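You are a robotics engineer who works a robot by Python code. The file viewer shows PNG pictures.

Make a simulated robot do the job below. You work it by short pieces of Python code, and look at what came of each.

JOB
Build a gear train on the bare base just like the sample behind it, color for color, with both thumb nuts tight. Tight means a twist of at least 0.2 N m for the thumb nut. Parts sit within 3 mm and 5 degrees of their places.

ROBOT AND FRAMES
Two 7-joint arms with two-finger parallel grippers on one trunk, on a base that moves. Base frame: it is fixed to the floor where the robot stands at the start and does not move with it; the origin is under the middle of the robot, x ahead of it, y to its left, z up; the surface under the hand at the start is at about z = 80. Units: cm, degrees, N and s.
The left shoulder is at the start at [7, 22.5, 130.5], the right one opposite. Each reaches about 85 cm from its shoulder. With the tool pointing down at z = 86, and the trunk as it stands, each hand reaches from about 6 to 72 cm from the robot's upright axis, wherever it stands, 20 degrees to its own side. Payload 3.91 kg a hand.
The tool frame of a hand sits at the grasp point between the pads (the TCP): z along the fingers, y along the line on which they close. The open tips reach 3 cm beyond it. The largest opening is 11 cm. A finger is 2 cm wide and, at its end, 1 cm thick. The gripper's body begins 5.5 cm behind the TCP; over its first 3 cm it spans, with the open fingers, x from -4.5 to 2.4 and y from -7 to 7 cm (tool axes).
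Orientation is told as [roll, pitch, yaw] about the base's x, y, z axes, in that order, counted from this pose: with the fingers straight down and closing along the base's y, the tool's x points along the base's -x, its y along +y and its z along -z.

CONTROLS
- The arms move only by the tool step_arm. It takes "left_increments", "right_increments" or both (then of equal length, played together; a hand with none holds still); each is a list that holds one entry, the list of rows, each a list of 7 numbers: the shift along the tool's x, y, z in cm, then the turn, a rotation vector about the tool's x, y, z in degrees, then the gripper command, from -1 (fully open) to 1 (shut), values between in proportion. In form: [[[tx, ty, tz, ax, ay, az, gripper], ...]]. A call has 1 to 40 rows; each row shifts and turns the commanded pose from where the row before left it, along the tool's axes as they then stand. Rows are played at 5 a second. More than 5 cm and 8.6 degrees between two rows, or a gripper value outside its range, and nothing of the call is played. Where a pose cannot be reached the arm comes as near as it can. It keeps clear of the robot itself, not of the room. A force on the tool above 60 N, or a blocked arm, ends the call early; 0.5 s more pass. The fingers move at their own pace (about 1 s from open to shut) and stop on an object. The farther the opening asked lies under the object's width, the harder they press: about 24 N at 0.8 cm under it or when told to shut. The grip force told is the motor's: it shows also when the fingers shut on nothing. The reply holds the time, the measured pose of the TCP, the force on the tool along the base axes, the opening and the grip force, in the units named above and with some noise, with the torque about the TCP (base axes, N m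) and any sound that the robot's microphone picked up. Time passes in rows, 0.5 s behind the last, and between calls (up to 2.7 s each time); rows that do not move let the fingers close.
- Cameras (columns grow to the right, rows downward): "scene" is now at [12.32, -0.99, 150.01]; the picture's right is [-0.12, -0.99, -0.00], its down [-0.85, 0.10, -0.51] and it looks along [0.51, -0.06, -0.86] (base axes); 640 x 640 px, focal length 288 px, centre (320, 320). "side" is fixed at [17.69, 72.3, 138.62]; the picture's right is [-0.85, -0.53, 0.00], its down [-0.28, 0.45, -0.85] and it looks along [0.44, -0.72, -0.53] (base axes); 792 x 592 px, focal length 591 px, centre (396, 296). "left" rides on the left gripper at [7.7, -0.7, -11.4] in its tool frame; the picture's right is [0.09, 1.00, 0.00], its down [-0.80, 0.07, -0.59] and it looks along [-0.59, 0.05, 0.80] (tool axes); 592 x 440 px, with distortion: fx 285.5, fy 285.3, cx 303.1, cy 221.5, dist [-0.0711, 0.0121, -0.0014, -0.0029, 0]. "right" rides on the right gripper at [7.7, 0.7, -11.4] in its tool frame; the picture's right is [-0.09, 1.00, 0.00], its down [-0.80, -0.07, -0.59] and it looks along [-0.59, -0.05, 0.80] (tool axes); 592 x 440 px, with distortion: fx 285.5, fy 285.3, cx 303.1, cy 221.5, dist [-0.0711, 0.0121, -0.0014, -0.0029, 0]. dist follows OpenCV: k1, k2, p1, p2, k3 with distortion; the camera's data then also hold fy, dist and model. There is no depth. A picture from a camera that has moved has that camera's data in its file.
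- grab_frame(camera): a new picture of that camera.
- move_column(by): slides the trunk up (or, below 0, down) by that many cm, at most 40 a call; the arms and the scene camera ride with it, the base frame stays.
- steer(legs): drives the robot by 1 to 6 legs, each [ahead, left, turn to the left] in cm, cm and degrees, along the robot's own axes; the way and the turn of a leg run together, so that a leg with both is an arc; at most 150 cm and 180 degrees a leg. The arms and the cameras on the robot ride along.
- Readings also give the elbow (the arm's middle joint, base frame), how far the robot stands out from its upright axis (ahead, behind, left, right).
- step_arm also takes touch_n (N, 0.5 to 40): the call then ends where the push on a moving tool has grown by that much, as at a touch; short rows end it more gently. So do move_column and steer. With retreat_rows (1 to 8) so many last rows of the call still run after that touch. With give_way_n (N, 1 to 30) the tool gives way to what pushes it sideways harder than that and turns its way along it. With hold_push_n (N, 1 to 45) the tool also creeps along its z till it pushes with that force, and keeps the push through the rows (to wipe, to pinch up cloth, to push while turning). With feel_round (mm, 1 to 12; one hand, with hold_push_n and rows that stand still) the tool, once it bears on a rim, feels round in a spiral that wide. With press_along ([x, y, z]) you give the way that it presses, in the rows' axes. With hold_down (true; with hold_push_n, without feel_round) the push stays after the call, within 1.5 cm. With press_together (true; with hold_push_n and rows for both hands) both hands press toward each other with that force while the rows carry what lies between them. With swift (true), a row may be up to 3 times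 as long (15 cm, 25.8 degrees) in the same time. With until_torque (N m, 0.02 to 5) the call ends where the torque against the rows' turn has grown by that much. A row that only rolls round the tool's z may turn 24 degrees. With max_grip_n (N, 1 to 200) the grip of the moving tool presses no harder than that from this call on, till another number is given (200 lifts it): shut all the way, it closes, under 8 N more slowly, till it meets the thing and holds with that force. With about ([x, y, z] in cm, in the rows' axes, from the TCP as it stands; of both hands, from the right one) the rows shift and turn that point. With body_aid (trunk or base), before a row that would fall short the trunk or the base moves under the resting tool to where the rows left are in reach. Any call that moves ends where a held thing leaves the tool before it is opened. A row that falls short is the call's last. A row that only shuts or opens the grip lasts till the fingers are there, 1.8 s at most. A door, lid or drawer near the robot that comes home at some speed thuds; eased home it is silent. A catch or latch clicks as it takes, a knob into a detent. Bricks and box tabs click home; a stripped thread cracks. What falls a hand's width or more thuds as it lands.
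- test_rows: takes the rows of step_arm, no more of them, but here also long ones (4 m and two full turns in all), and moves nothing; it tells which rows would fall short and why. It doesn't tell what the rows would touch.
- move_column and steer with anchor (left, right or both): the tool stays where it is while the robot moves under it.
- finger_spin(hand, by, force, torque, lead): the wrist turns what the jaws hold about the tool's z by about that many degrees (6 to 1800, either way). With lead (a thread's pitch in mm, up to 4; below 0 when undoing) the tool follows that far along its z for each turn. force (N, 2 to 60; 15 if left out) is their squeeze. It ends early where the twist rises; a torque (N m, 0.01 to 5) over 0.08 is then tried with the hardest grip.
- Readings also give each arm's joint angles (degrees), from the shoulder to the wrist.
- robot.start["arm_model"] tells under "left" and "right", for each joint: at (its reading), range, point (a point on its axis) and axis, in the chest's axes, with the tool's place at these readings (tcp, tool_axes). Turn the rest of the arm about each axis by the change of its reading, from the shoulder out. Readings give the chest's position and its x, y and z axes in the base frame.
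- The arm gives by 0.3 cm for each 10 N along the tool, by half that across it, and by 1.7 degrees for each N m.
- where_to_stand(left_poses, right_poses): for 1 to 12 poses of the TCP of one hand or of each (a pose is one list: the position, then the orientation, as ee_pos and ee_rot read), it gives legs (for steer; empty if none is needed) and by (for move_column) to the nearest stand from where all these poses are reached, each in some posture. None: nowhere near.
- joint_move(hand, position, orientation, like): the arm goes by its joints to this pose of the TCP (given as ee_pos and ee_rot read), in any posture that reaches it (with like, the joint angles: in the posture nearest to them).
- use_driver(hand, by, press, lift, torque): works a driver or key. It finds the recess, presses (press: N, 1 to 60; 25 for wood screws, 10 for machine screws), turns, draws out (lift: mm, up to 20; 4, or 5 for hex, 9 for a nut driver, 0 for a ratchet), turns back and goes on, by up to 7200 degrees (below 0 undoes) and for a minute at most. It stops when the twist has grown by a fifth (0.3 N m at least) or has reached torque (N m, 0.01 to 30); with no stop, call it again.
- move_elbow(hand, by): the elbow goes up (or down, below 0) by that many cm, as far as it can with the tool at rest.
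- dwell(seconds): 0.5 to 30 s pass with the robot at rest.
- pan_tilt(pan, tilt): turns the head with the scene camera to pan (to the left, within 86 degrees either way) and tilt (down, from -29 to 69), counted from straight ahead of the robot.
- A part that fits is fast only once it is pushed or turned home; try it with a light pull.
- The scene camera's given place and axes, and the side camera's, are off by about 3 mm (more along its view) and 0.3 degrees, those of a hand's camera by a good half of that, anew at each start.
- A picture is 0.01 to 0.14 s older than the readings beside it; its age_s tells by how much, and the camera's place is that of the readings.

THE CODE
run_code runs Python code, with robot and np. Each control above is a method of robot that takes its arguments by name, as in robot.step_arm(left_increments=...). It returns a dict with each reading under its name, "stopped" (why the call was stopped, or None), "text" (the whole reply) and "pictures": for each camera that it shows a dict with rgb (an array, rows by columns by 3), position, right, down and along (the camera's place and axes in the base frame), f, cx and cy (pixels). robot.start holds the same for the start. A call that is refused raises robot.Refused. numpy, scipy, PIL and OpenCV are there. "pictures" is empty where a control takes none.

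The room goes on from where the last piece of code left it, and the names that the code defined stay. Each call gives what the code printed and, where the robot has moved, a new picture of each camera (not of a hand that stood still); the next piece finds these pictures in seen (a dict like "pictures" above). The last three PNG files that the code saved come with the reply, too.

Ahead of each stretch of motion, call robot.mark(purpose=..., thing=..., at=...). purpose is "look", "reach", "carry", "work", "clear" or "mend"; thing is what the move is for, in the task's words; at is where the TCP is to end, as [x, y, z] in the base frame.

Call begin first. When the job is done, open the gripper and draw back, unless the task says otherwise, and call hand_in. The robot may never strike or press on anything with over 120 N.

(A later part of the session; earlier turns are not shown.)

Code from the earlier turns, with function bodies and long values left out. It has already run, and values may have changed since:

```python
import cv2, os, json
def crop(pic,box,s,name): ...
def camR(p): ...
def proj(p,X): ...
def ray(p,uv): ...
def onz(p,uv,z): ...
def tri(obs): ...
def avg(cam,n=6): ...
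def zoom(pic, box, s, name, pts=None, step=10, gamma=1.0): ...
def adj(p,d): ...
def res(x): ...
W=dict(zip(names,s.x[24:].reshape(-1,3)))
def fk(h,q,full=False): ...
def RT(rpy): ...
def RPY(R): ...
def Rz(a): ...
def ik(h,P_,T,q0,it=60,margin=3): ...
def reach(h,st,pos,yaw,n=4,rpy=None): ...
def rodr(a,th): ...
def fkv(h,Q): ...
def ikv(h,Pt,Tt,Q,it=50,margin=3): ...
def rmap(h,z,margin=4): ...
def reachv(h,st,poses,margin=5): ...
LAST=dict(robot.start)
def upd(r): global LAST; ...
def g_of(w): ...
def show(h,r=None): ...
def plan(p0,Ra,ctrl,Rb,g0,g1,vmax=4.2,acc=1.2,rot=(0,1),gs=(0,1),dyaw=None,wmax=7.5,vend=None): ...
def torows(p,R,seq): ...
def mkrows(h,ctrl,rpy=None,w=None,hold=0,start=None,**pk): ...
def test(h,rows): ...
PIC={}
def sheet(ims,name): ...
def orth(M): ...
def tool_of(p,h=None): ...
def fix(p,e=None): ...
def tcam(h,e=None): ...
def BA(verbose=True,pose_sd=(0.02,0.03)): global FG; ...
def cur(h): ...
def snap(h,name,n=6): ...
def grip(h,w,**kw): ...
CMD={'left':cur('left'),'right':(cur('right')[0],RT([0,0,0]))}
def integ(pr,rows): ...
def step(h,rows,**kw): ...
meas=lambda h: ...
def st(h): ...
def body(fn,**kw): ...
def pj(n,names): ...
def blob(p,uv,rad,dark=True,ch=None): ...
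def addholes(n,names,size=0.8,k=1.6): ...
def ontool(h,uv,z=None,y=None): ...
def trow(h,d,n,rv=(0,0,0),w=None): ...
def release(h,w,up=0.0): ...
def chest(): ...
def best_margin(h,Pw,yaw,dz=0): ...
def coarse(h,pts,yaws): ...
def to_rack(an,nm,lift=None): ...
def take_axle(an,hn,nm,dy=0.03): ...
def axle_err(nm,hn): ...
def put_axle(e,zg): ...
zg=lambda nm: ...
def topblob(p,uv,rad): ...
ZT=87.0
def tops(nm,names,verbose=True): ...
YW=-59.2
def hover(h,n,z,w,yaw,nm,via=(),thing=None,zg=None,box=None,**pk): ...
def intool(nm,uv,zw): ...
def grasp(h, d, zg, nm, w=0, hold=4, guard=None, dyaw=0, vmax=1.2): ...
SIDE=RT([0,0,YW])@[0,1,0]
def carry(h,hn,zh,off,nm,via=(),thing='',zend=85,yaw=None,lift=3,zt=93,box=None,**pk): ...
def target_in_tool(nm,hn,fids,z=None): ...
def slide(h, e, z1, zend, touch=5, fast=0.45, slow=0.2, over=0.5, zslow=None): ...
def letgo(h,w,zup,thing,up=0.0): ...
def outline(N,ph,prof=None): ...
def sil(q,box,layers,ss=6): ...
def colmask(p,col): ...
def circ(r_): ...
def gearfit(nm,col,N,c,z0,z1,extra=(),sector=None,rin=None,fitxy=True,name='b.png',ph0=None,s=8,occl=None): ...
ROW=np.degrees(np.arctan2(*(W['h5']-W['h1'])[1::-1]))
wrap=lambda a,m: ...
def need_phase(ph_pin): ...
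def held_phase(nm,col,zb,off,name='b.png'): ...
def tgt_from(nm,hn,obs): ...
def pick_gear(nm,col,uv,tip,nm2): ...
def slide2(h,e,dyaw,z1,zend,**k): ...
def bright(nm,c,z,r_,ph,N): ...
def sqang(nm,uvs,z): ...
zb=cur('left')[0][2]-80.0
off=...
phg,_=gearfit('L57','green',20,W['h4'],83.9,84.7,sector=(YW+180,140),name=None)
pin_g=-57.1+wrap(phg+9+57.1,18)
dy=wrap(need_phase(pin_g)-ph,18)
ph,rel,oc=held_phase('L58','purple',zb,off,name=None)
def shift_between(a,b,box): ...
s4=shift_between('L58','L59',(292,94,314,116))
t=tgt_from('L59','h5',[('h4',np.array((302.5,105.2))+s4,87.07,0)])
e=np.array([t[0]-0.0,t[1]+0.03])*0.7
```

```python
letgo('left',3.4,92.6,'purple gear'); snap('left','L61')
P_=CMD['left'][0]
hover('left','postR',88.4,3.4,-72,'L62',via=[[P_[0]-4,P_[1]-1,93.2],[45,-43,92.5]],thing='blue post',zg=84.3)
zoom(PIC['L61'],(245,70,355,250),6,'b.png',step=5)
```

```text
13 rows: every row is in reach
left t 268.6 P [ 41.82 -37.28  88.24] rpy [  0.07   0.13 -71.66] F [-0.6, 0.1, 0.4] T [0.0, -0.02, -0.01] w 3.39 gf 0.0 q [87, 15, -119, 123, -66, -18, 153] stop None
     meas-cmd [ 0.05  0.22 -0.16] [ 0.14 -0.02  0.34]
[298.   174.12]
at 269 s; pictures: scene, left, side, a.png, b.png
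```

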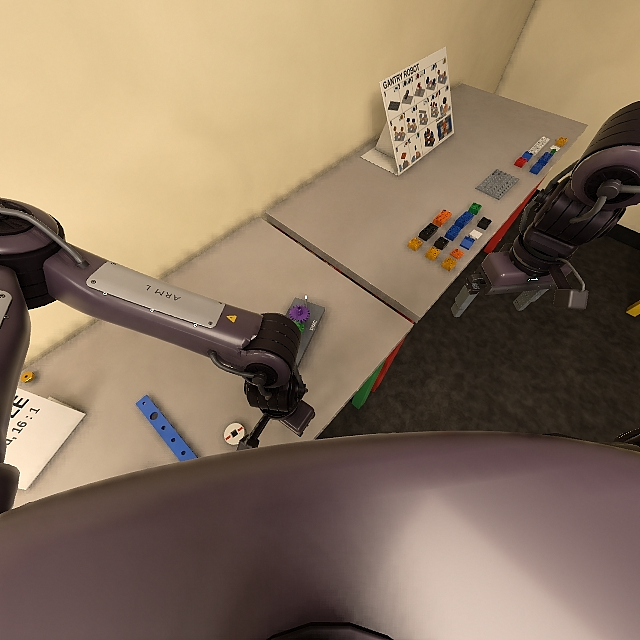

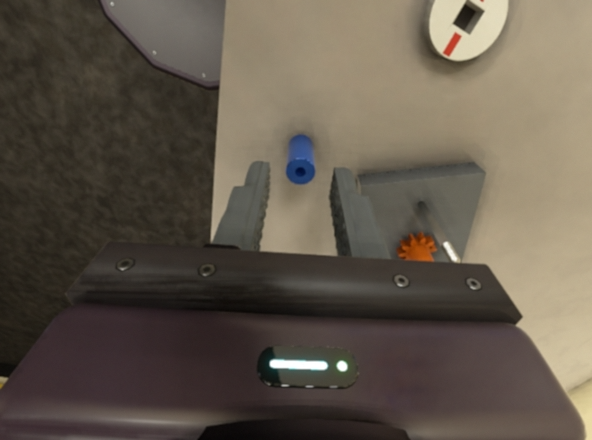

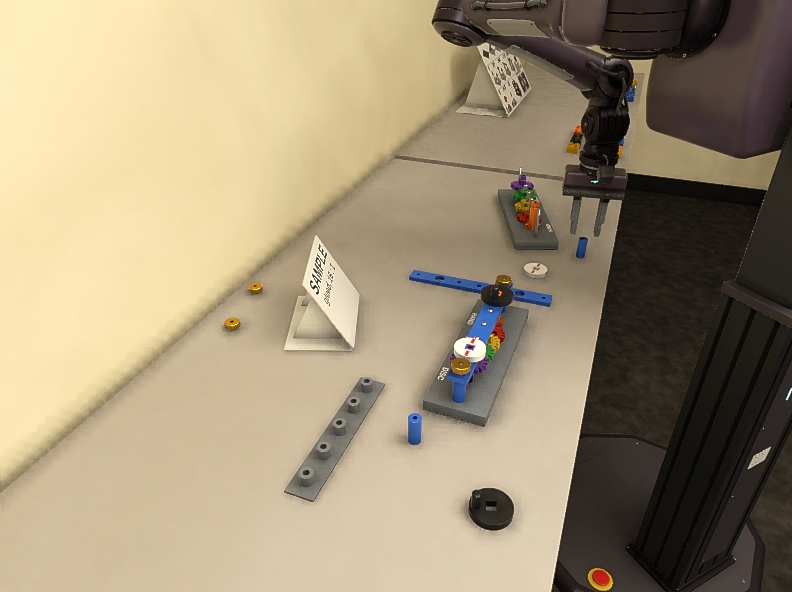

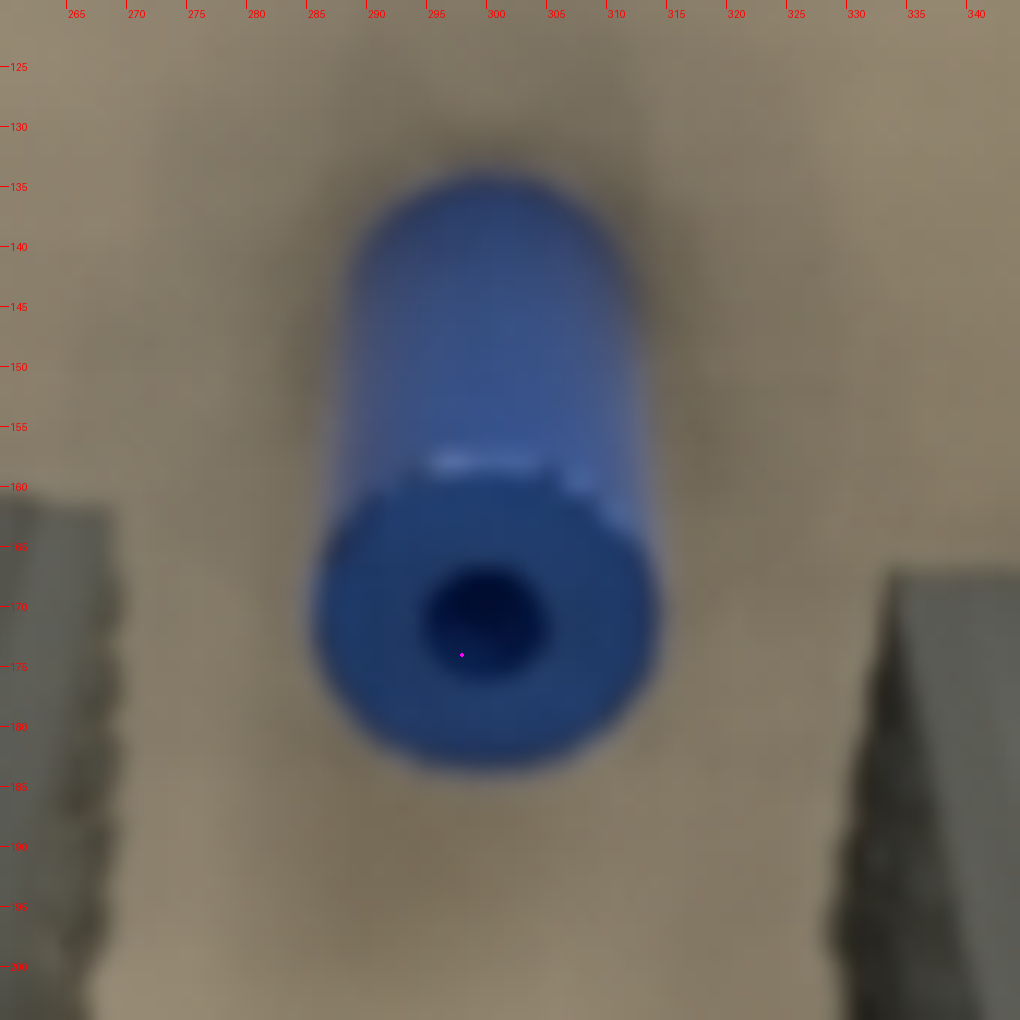

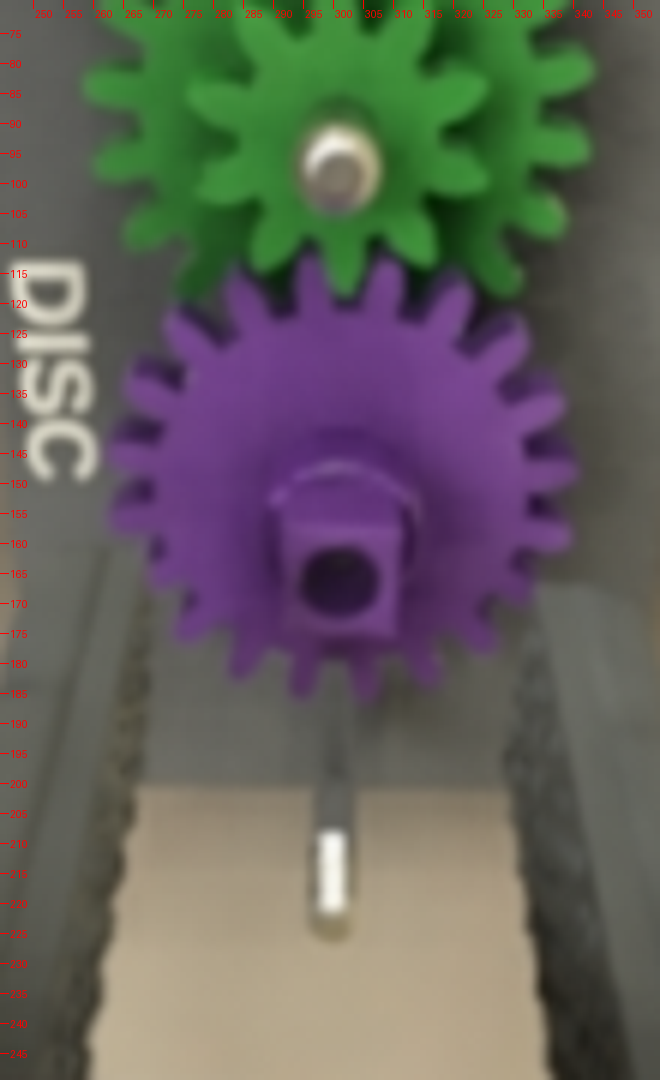

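```python
DIR=np.array([np.cos(np.radians(ROW)),np.sin(np.radians(ROW)),0])
W['sH']=W['h1']-4.25*DIR; W['sD']=W['h5']+4.27*DIR
d,X=intool('L62',(299.9,171.4),84.12); print(d,X)
grasp('left',d,84.3,'L63',vmax=1.5)
P_=CMD['left'][0]
if 1.5<LAST['left_width']<1.9:
    zb=cur('left')[0][2]-80.0; zt=zb-4.12
    c,dm=blob(PIC['L63'],proj(tcam('left'),[0,0,zt]),9,ch=[0,0.5,0.5]); off=ontool('left',c,z=zt); print(c,dm,off)
    carry('left','sH',88.2+zb+0.7,off*(np.abs(off)<0.3),'L64',via=[[P_[0]+1,P_[1],93.5]],thing='blue post',zend=86.3,zt=94.6,box=(230,60,375,260))
    zoom(PIC['L64'],(280,115,325,225),10,'b.png',proj(fix(PIC['L64']),[W['sH'],W['sH']-0.3*DIR]),gamma=0.7,step=5)
```

```text
[-0.05 -0.01  4.12] [ 41.82 -37.32  84.12]
left t 271.5 P [ 41.67 -37.48  84.43] rpy [ -0.07   0.2  -72.09] F [-0.8, -1.1, -0.1] T [-0.02, 0.0, -0.02] w 1.7 gf 23.9 q [83, 14, -123, 117, -61, -22, 148] stop None
     meas-cmd [-0.11  0.07 -0.02] [ 0.17  0.13 -0.09]
(np.float64(300.2003010788659), np.float64(206.16182989044077)) 12.726302648869414 [-0.02  0.03  0.31]
12 rows: every row is in reach
left t 274.1 P [ 51.59 -37.19  93.24] rpy [  0.14  -0.29 -59.23] F [0.4, 0.3, 0.3] T [-0.03, 0.01, -0.02] w 1.7 gf 23.7 q [96, 30, -115, 122, -68, -8, 150] stop None
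     meas-cmd [ 0.02  0.09 -0.09] [-0.17 -0.27 -0.03]
at 274 s; pictures: scene, left, side, a.png, b.png
```

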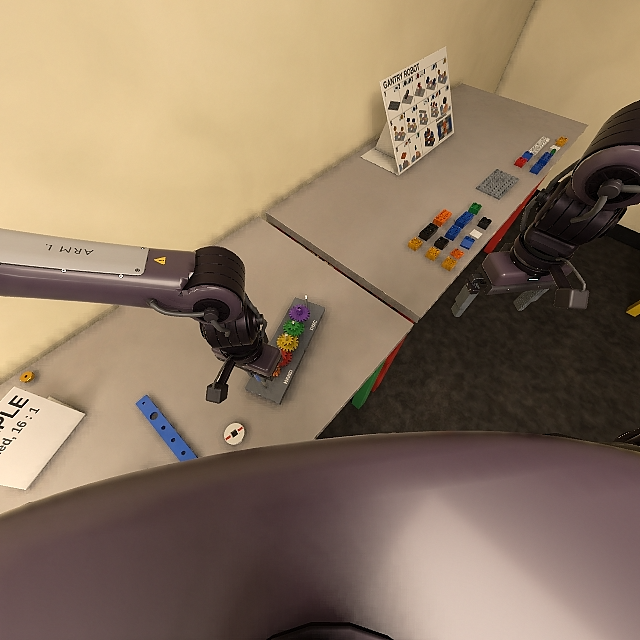

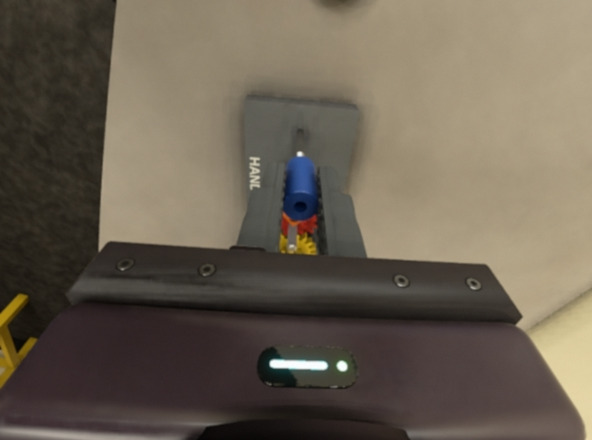

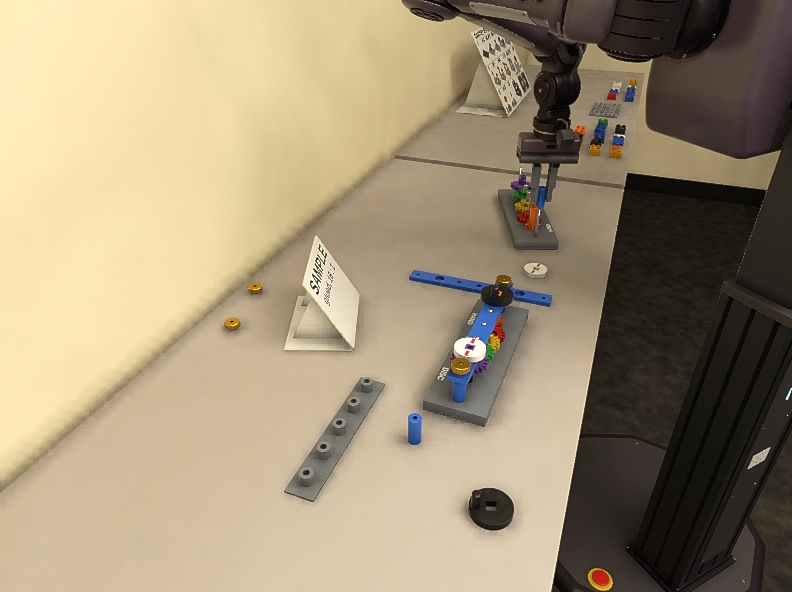

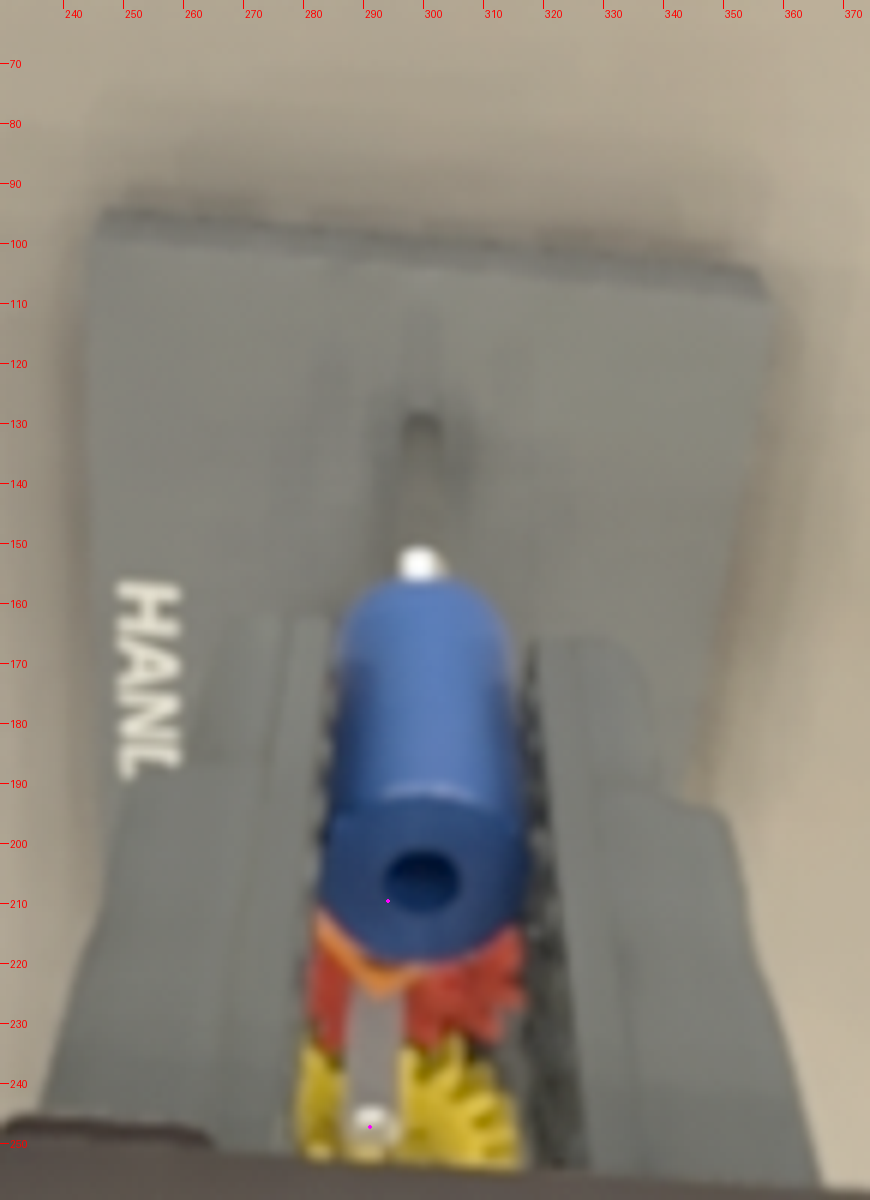

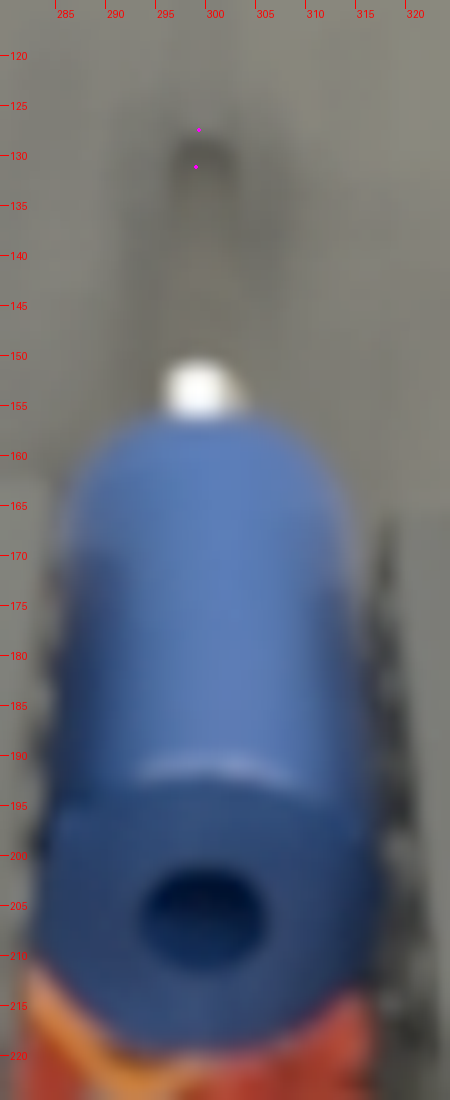

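```python
def tgt_z(nm,hn,obs,z):
    global ZT
    o=ZT; ZT=z; t=tgt_from(nm,hn,obs); ZT=o; return t
t=tgt_z('L64','sH',[('sH',(299.9,127.8),82,0.3),('h2',(291.5,247.8),87.07,0)],88.2)
off=ontool('left',(299.9,206.3),z=zt); ob=ontool('left',(300.3,155.6),z=zb-0.05)-[0.87,0,0]; print(off,ob, ontool('left',(300,154),z=6.0))
e=np.array([t[0]-(off[0]+ob[0])/2,t[1]-0.0]); print(e)
z=slide2('left',e*0.8,0,zb+88.2+0.25,zb+82.0); snap('left','L65')
zoom(PIC['L65'],(260,115,345,255),7,'b.png',gamma=0.7,step=5)
```

```text
sH [0.04 0.  ]
   h2 [0.02 0.02]
target in tool [-0.08 -0.08  5.04]
[-0.03  0.01  0.31] [-0.01 -0.06  4.38] [ 0.26 -0.05  6.  ]
[-0.06 -0.08]
left t 279.7 P [ 51.7  -37.24  86.38] rpy [  0.21  -0.27 -59.17] F [-0.3, -0.1, 1.5] T [-0.02, 0.01, 0.04] w 1.7 gf 23.9 q [88, 27, -121, 114, -61, -15, 144] stop stopped in row 25 (left hand): the force on the tool changed by as much as was asked; the commanded pose now lies on the row's line, as far along as the tool got
   >> stopped in row 25 (left hand): the force on the tool changed by as much as was asked; the commanded pose now lies on the row's line, as far along as the tool got
     meas-cmd [0. 0. 0.] [-0.12 -0.32  0.03]
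at 280 s; pictures: scene, left, side, b.png
```

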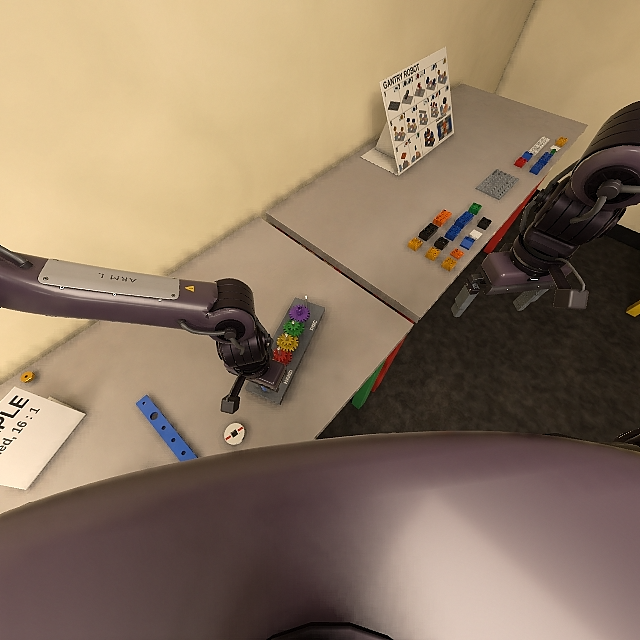

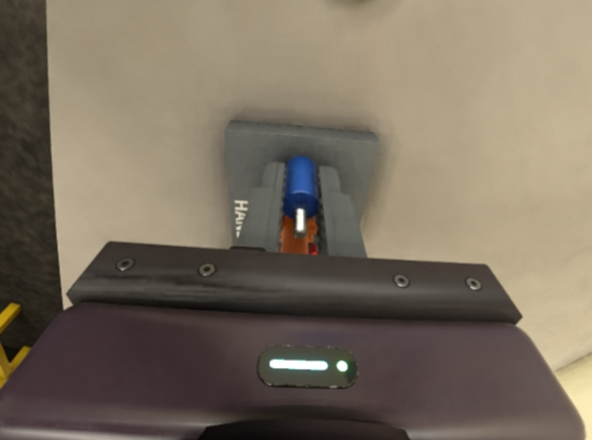

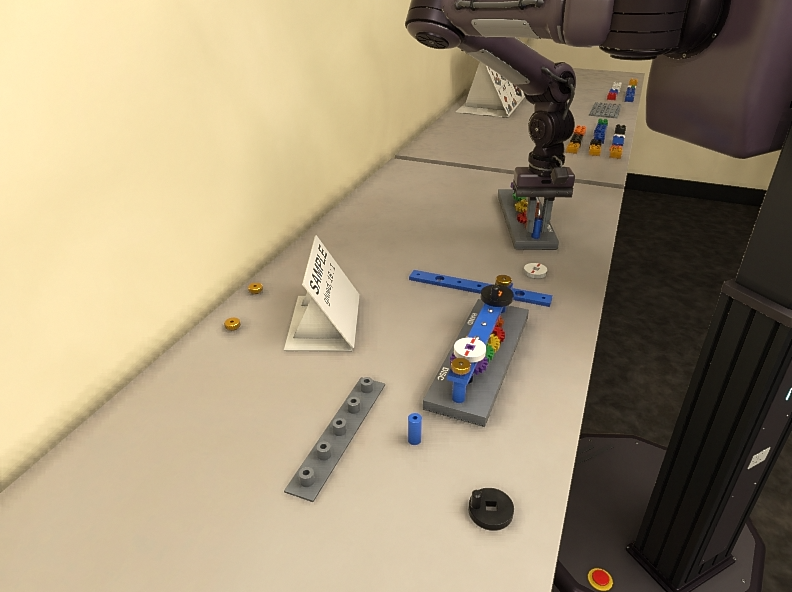

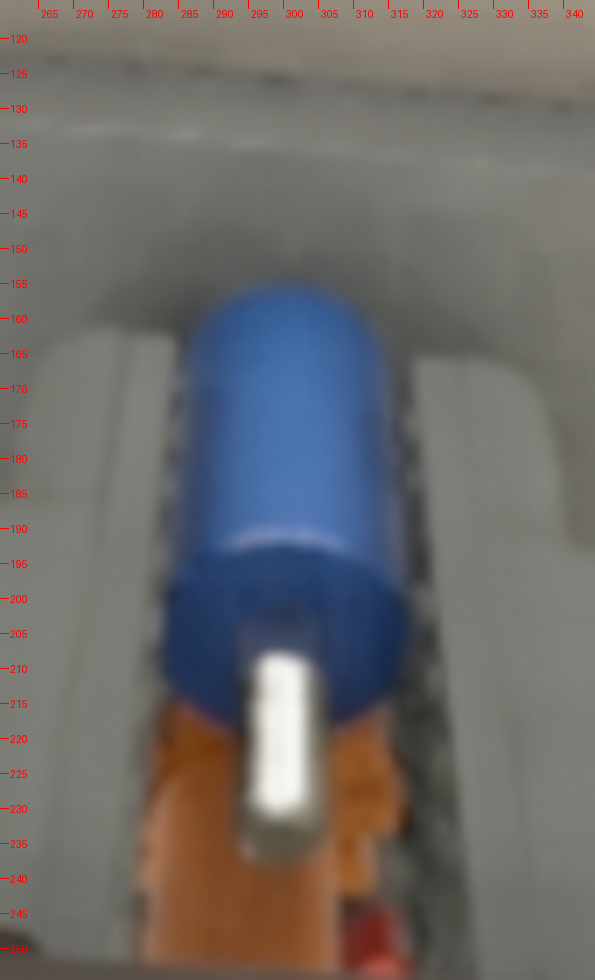

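```python
letgo('left',3.4,92.4,'blue post'); snap('left','L66')
P_=CMD['left'][0]
hover('left','postL',88.5,3.4,-65,'L67',via=[[P_[0]+4,P_[1]+2,92.8],[66,-25,92.5],[64,0,92.5],[57,17,92.5],[48,24,92.3]],thing='blue post',zg=84.3)
```

```text
25 rows: every row is in reach
left t 288.1 P [44.79 23.65 88.36] rpy [ -0.04  -0.14 -64.76] F [-0.5, -0.1, 0.3] T [0.0, 0.0, 0.0] w 3.39 gf 0.0 q [65, 139, -123, 105, -38, 7, 19] stop None
     meas-cmd [-0.42 -0.17 -0.14] [-0.14 -0.02  0.24]
[307.69 171.23]
at 288 s; pictures: scene, left, side, a.png
```

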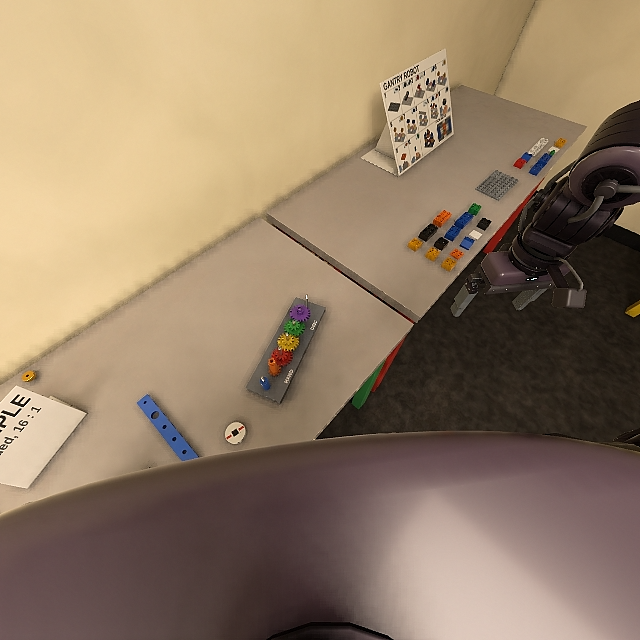

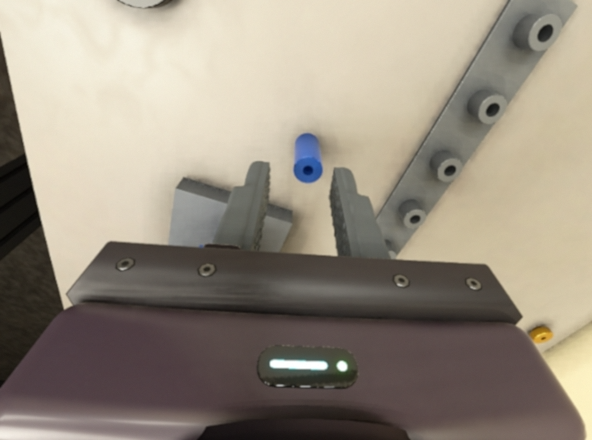

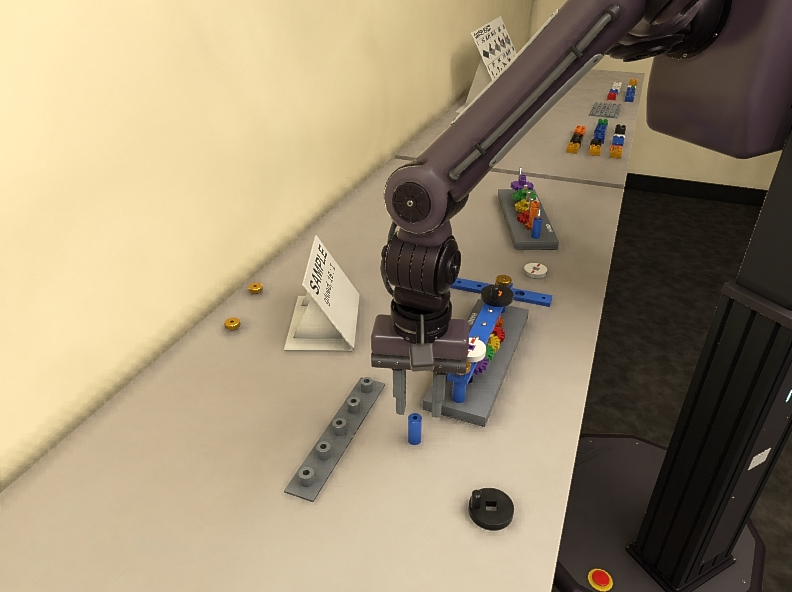

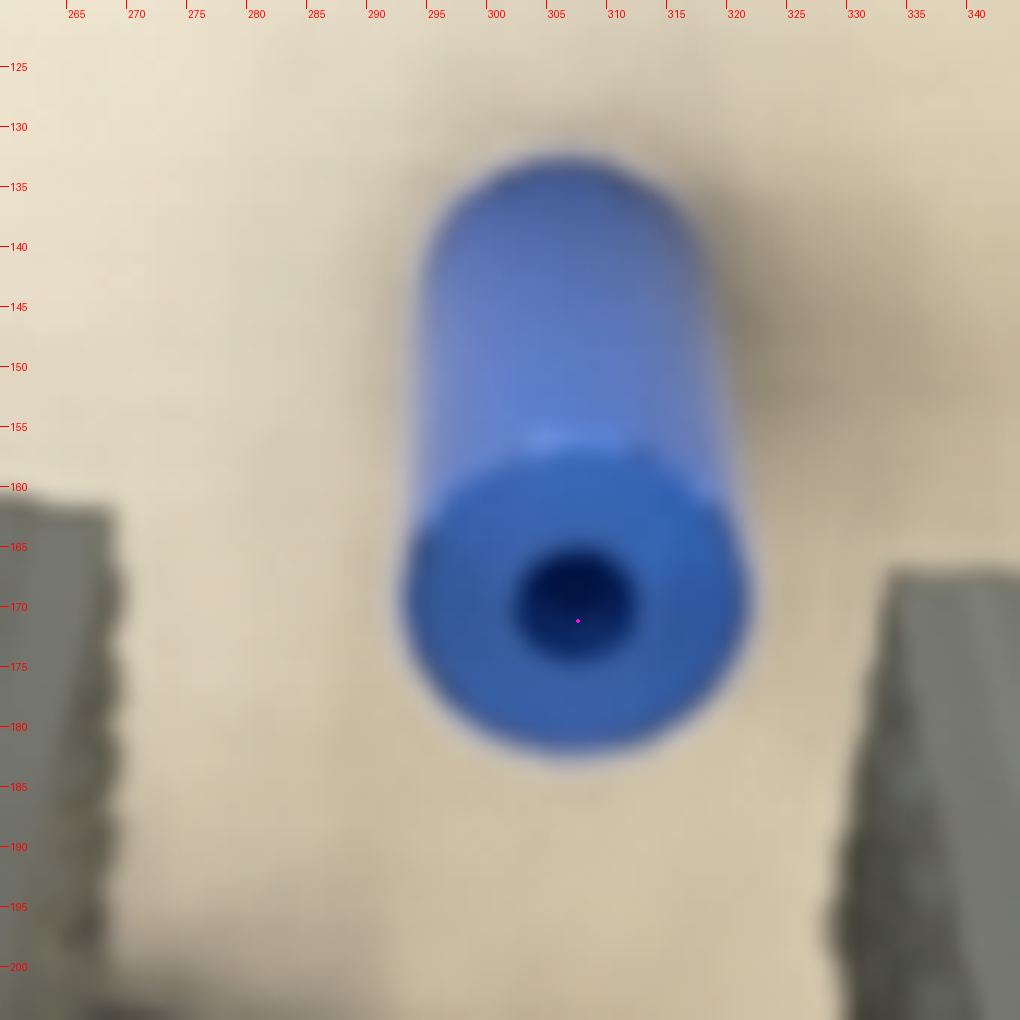

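```python
d,X=intool('L67',(307.5,169.8),84.12); print(d,X)
grasp('left',d*[1,0.9,1],84.6,'L68',vmax=1.5)
P_=CMD['left'][0]
if 1.5<LAST['left_width']<1.9:
    zb=cur('left')[0][2]-80.0; zt=zb-4.12
    c,dm=blob(PIC['L68'],proj(tcam('left'),[0,0,zt]),9,ch=[0,0.5,0.5]); off=ontool('left',c,z=zt); print(c,dm,off)
    carry('left','sD',88.2+zb+0.7,off*(np.abs(off)<0.3),'L69',via=[[P_[0]+2,P_[1],92.5],[57,17,93],[64,0,93],[68,-25,93.5],W['sD']*[1,1,0]+7*SIDE+[0,0,94.8]],thing='blue post',zend=86.6,zt=94.8,box=(230,20,375,260))
    zoom(PIC['L69'],(280,115,325,225),10,'b.png',proj(fix(PIC['L69']),[W['sD'],W['sD']-0.3*DIR]),gamma=0.7,step=5)
```

```text
[0.04 0.44 4.24] [45.17 23.87 84.12]
left t 291.0 P [45.22 24.08 84.61] rpy [  0.1   -0.06 -64.71] F [0.0, 0.4, 0.6] T [0.0, -0.01, -0.01] w 1.68 gf 23.8 q [67, 132, -130, 100, -31, 7, 21] stop None
     meas-cmd [-0.32  0.06 -0.13] [-0.01 -0.12  0.29]
(np.float64(299.4859197124027), np.float64(204.2188436189335)) 12.105959775259704 [-0.03 -0.01  0.49]
32 rows: every row is in reach
left t 298.3 P [ 63.5  -57.58  93.52] rpy [  0.19  -0.11 -58.96] F [-0.7, 0.4, -0.7] T [0.01, 0.0, 0.0] w 1.68 gf 24.3 q [91, -3, -112, 57, -71, 13, 123] stop None
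     meas-cmd [-0.24  0.1   0.01] [-0.   -0.22  0.24]
at 298 s; pictures: scene, left, side, a.png, b.png
```

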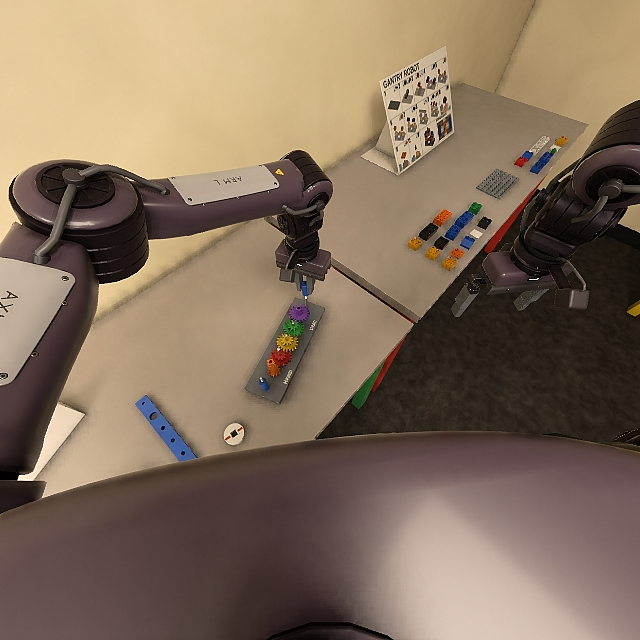

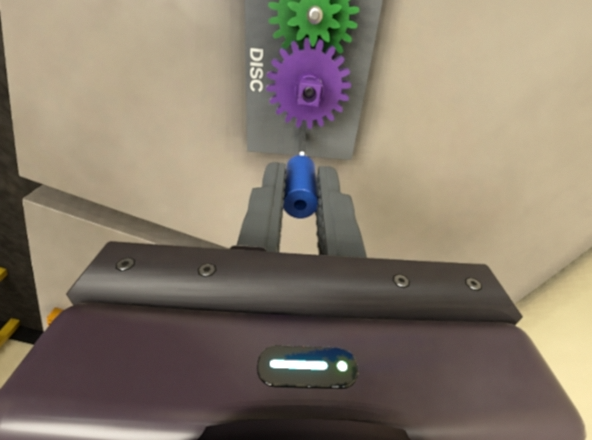

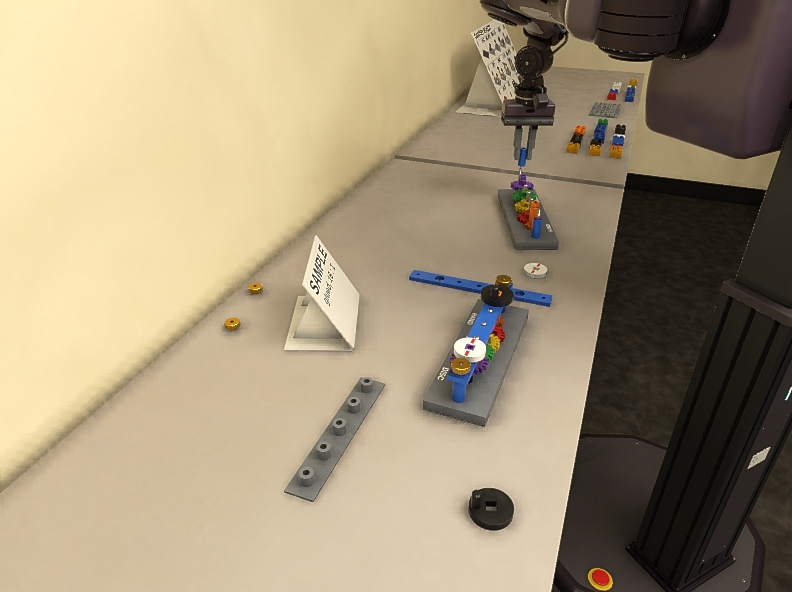

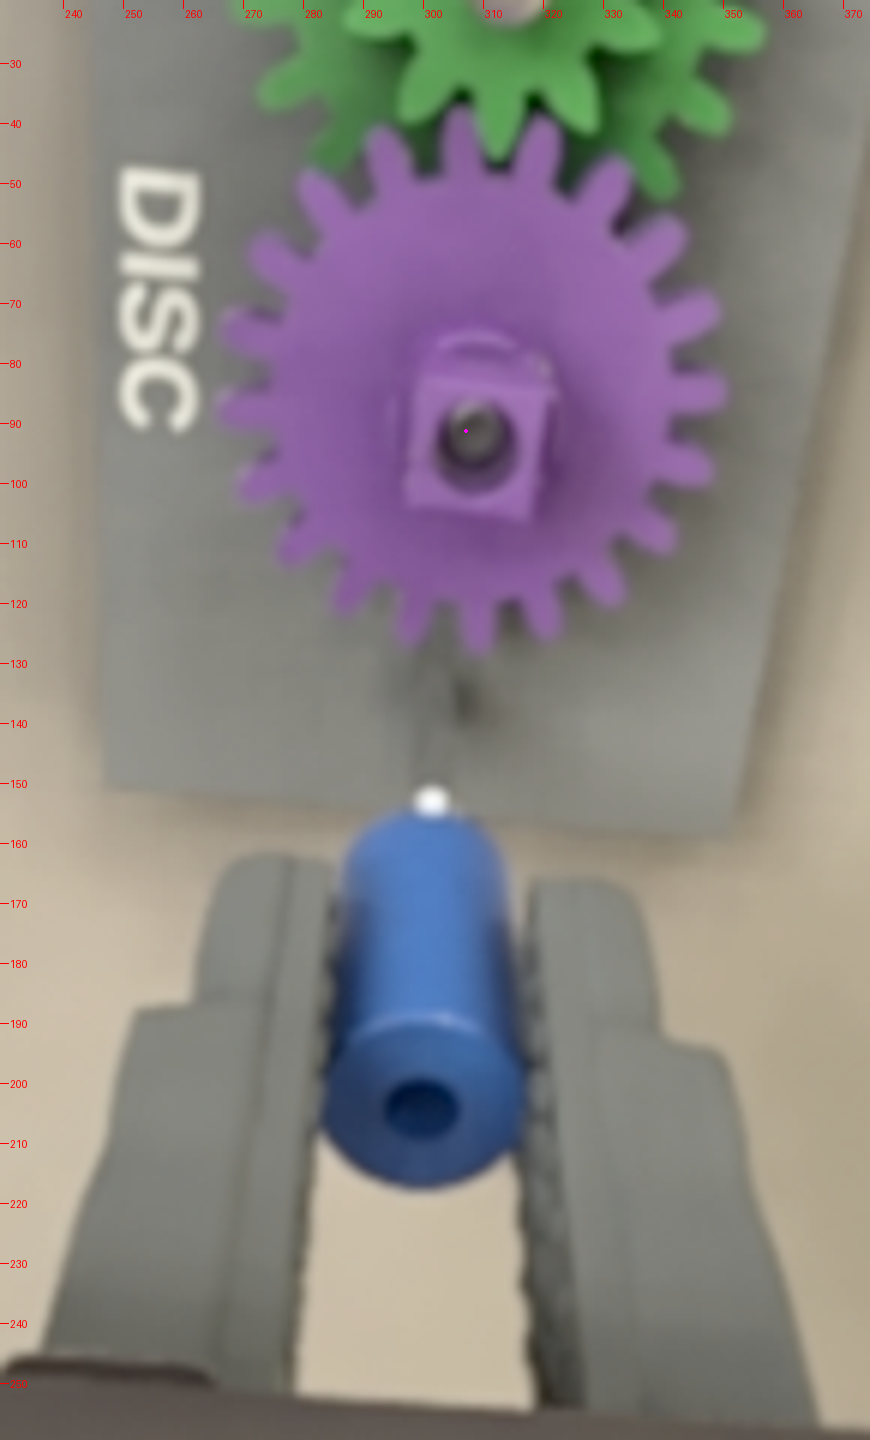

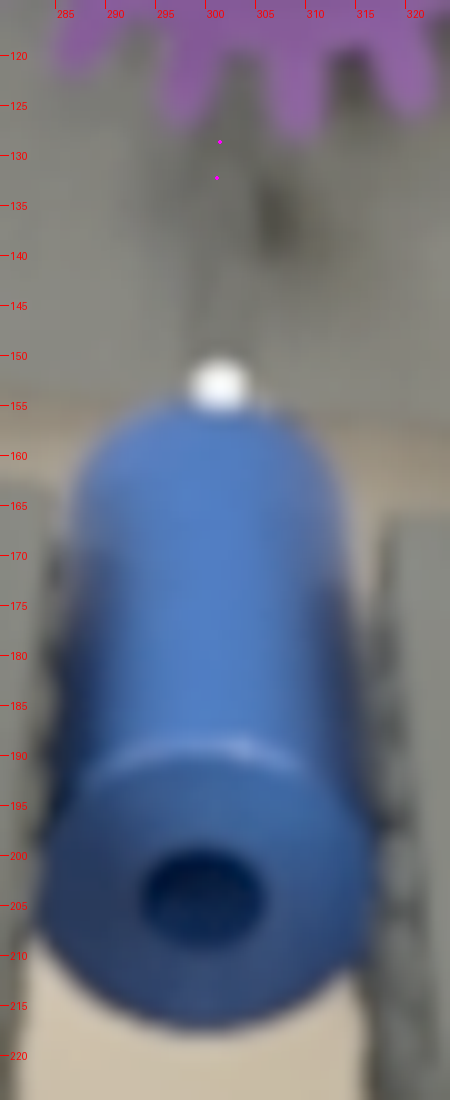

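```python
q=fix(PIC['L61']); print('stud rel', onz(q,(299.5,224),88.2)-onz(q,(300.8,166.3),87.92), 'model',W['sD']-W['h5'])
q=fix(PIC['L34']); print('stud rel', onz(q,(295,224.5),88.2)-onz(q,(300.3,160.3),87.07))
t=tgt_z('L69','sD',[('h5',(308.8,94.3),87.92,0),('h5',(308.6,91.5),87.07,0),('h4',(315,15.3),87.07,0)],88.2)
off=ontool('left',(299.8,204.3),z=zt); ob=ontool('left',(300.3,154.2),z=zb-0.05)-[0.87,0,0]; print(off,ob, ontool('left',(301.4,153),z=6.4))
e=np.array([t[0]-(off[0]+ob[0])/2,t[1]+0.0]); print(e)
```

```text
stud rel [ 2.14 -3.68  0.28] model [ 2.18 -3.67  0.  ]
stud rel [ 2.14 -3.61  1.13]
   h5 [0.04 0.07]
   h5 [0.06 0.05]
   h4 [0.02 0.02]
target in tool [-0.22  0.13  5.32]
[-0.03  0.01  0.49] [ 0.   -0.07  4.56] [0.17 0.05 6.4 ]
[-0.2   0.13]
at 298 s; pictures: none, as the robot has not moved
```

```python
z=slide2('left',np.array([-0.17,0.09]),0,zb+88.2+0.25,zb+82.0); snap('left','L70')
zoom(PIC['L70'],(260,75,345,255),6,'b.png',gamma=0.7,step=5)
```

```text
left t 299.9 P [ 63.77 -57.82  92.92] rpy [  0.24   0.07 -59.09] F [-0.1, -0.1, -0.1] T [0.01, 0.03, 0.0] w 1.68 gf 23.5 q [90, -4, -113, 55, -71, 13, 122] stop stopped in row 5 (left hand): the force on the tool changed by as much as was asked; the commanded pose now lies on the row's line, as far along as the tool got
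   >> stopped in row 5 (left hand): the force on the tool changed by as much as was asked; the commanded pose now lies on the row's line, as far along as the tool got
     meas-cmd [0. 0. 0.] [ 0.18 -0.17  0.11]
at 300 s; pictures: scene, left, side, b.png
```

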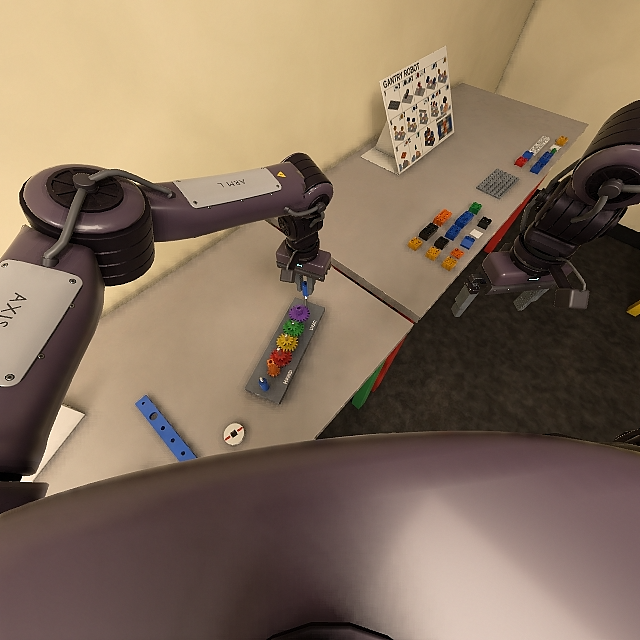

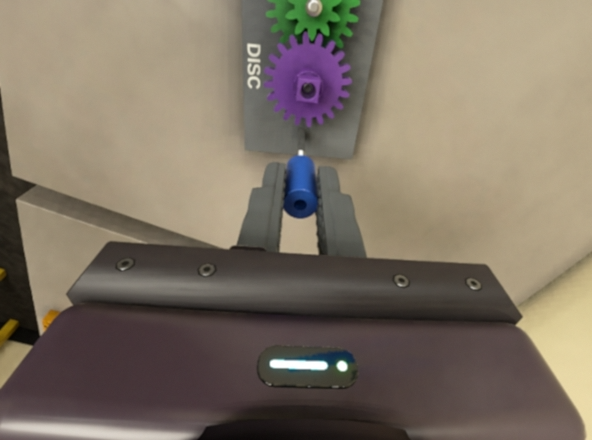

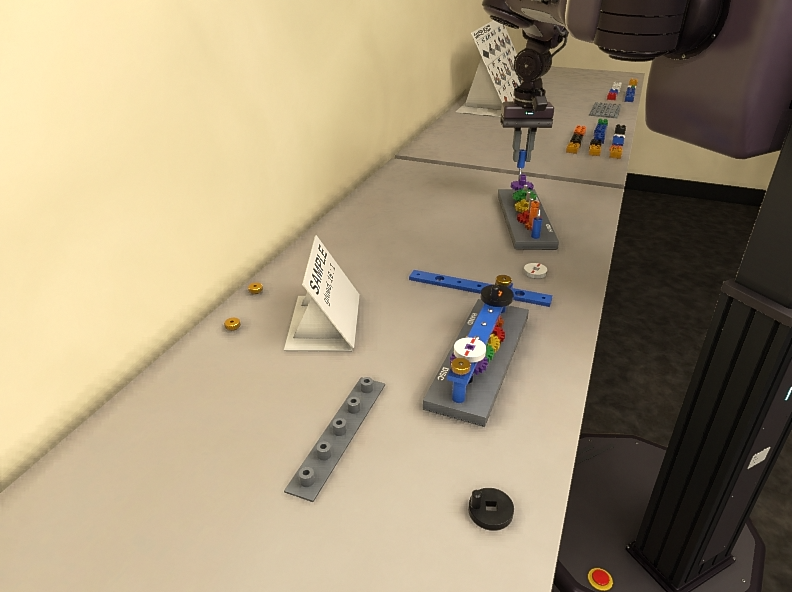

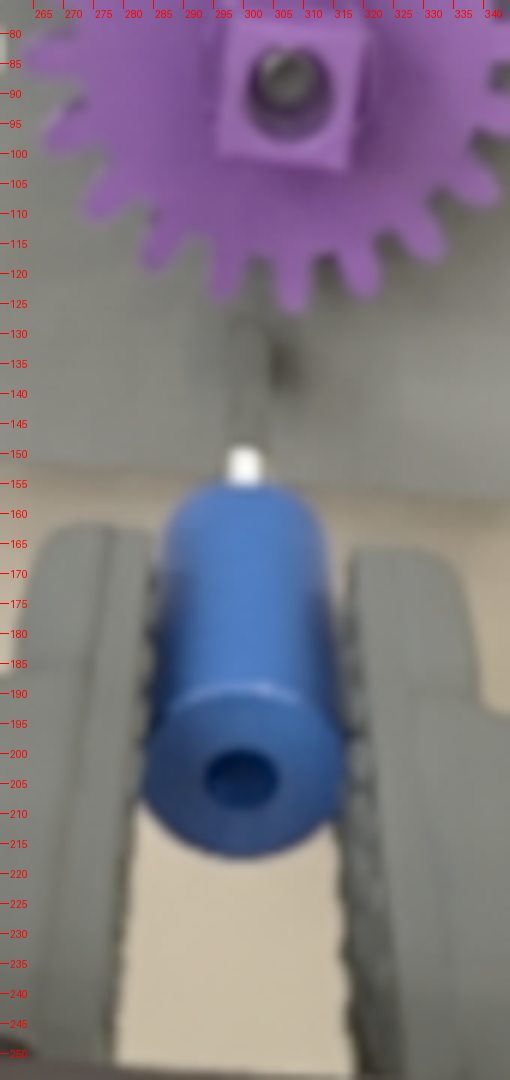

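```python
t=tgt_z('L70','sD',[('h5',(307.7,90.4),87.92,0),('h5',(307.5,87.3),87.07,0)],88.2)
e=np.array([t[0]+0.02,t[1]+0.0]); print(e)
robot.mark(purpose='mend',thing='blue post',at=[63.7,-57.7,86.6])
step('left',trow('left',(0.7*e[0],0.7*e[1],0),2)); st('left')
r=step('left',trow('left',(0,0,0),5),hold_push_n=8,feel_round=3); st('left'); snap('left','L71')
zoom(PIC['L71'],(260,75,345,255),6,'b.png',gamma=0.7,step=5)
```

```text
h5 [0.06 0.07]
   h5 [0.07 0.07]
target in tool [0.12 0.05 4.72]
[0.14 0.05]
left t 300.4 P [ 63.7  -57.64  92.94] rpy [  0.22  -0.02 -58.9 ] F [-0.4, -0.5, 1.0] T [0.0, -0.02, 0.04] w 1.68 gf 24.1 q [90, -3, -113, 56, -71, 13, 122] stop None
     meas-cmd [-0.04  0.07  0.01] [ 0.1 -0.2  0.3]
left t 311.7 P [ 63.63 -57.75  86.63] rpy [  0.59  -0.35 -58.92] F [2.7, 0.7, 0.5] T [0.01, -0.03, 0.0] w 1.68 gf 23.6 q [83, -6, -115, 48, -67, 9, 119] stop stopped in row 5 (left hand): it sank and bears again, or is held from two sides; the commanded pose is now the measured one
   >> the left tool went since the first touch: [-0.1, -0.05, 0.02]
   >> stopped in row 5 (left hand): it sank and bears again, or is held from two sides; the commanded pose is now the measured one
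     meas-cmd [0. 0. 0.] [ 0.01 -0.69  0.28]
at 312 s; pictures: scene, left, side, b.png
```

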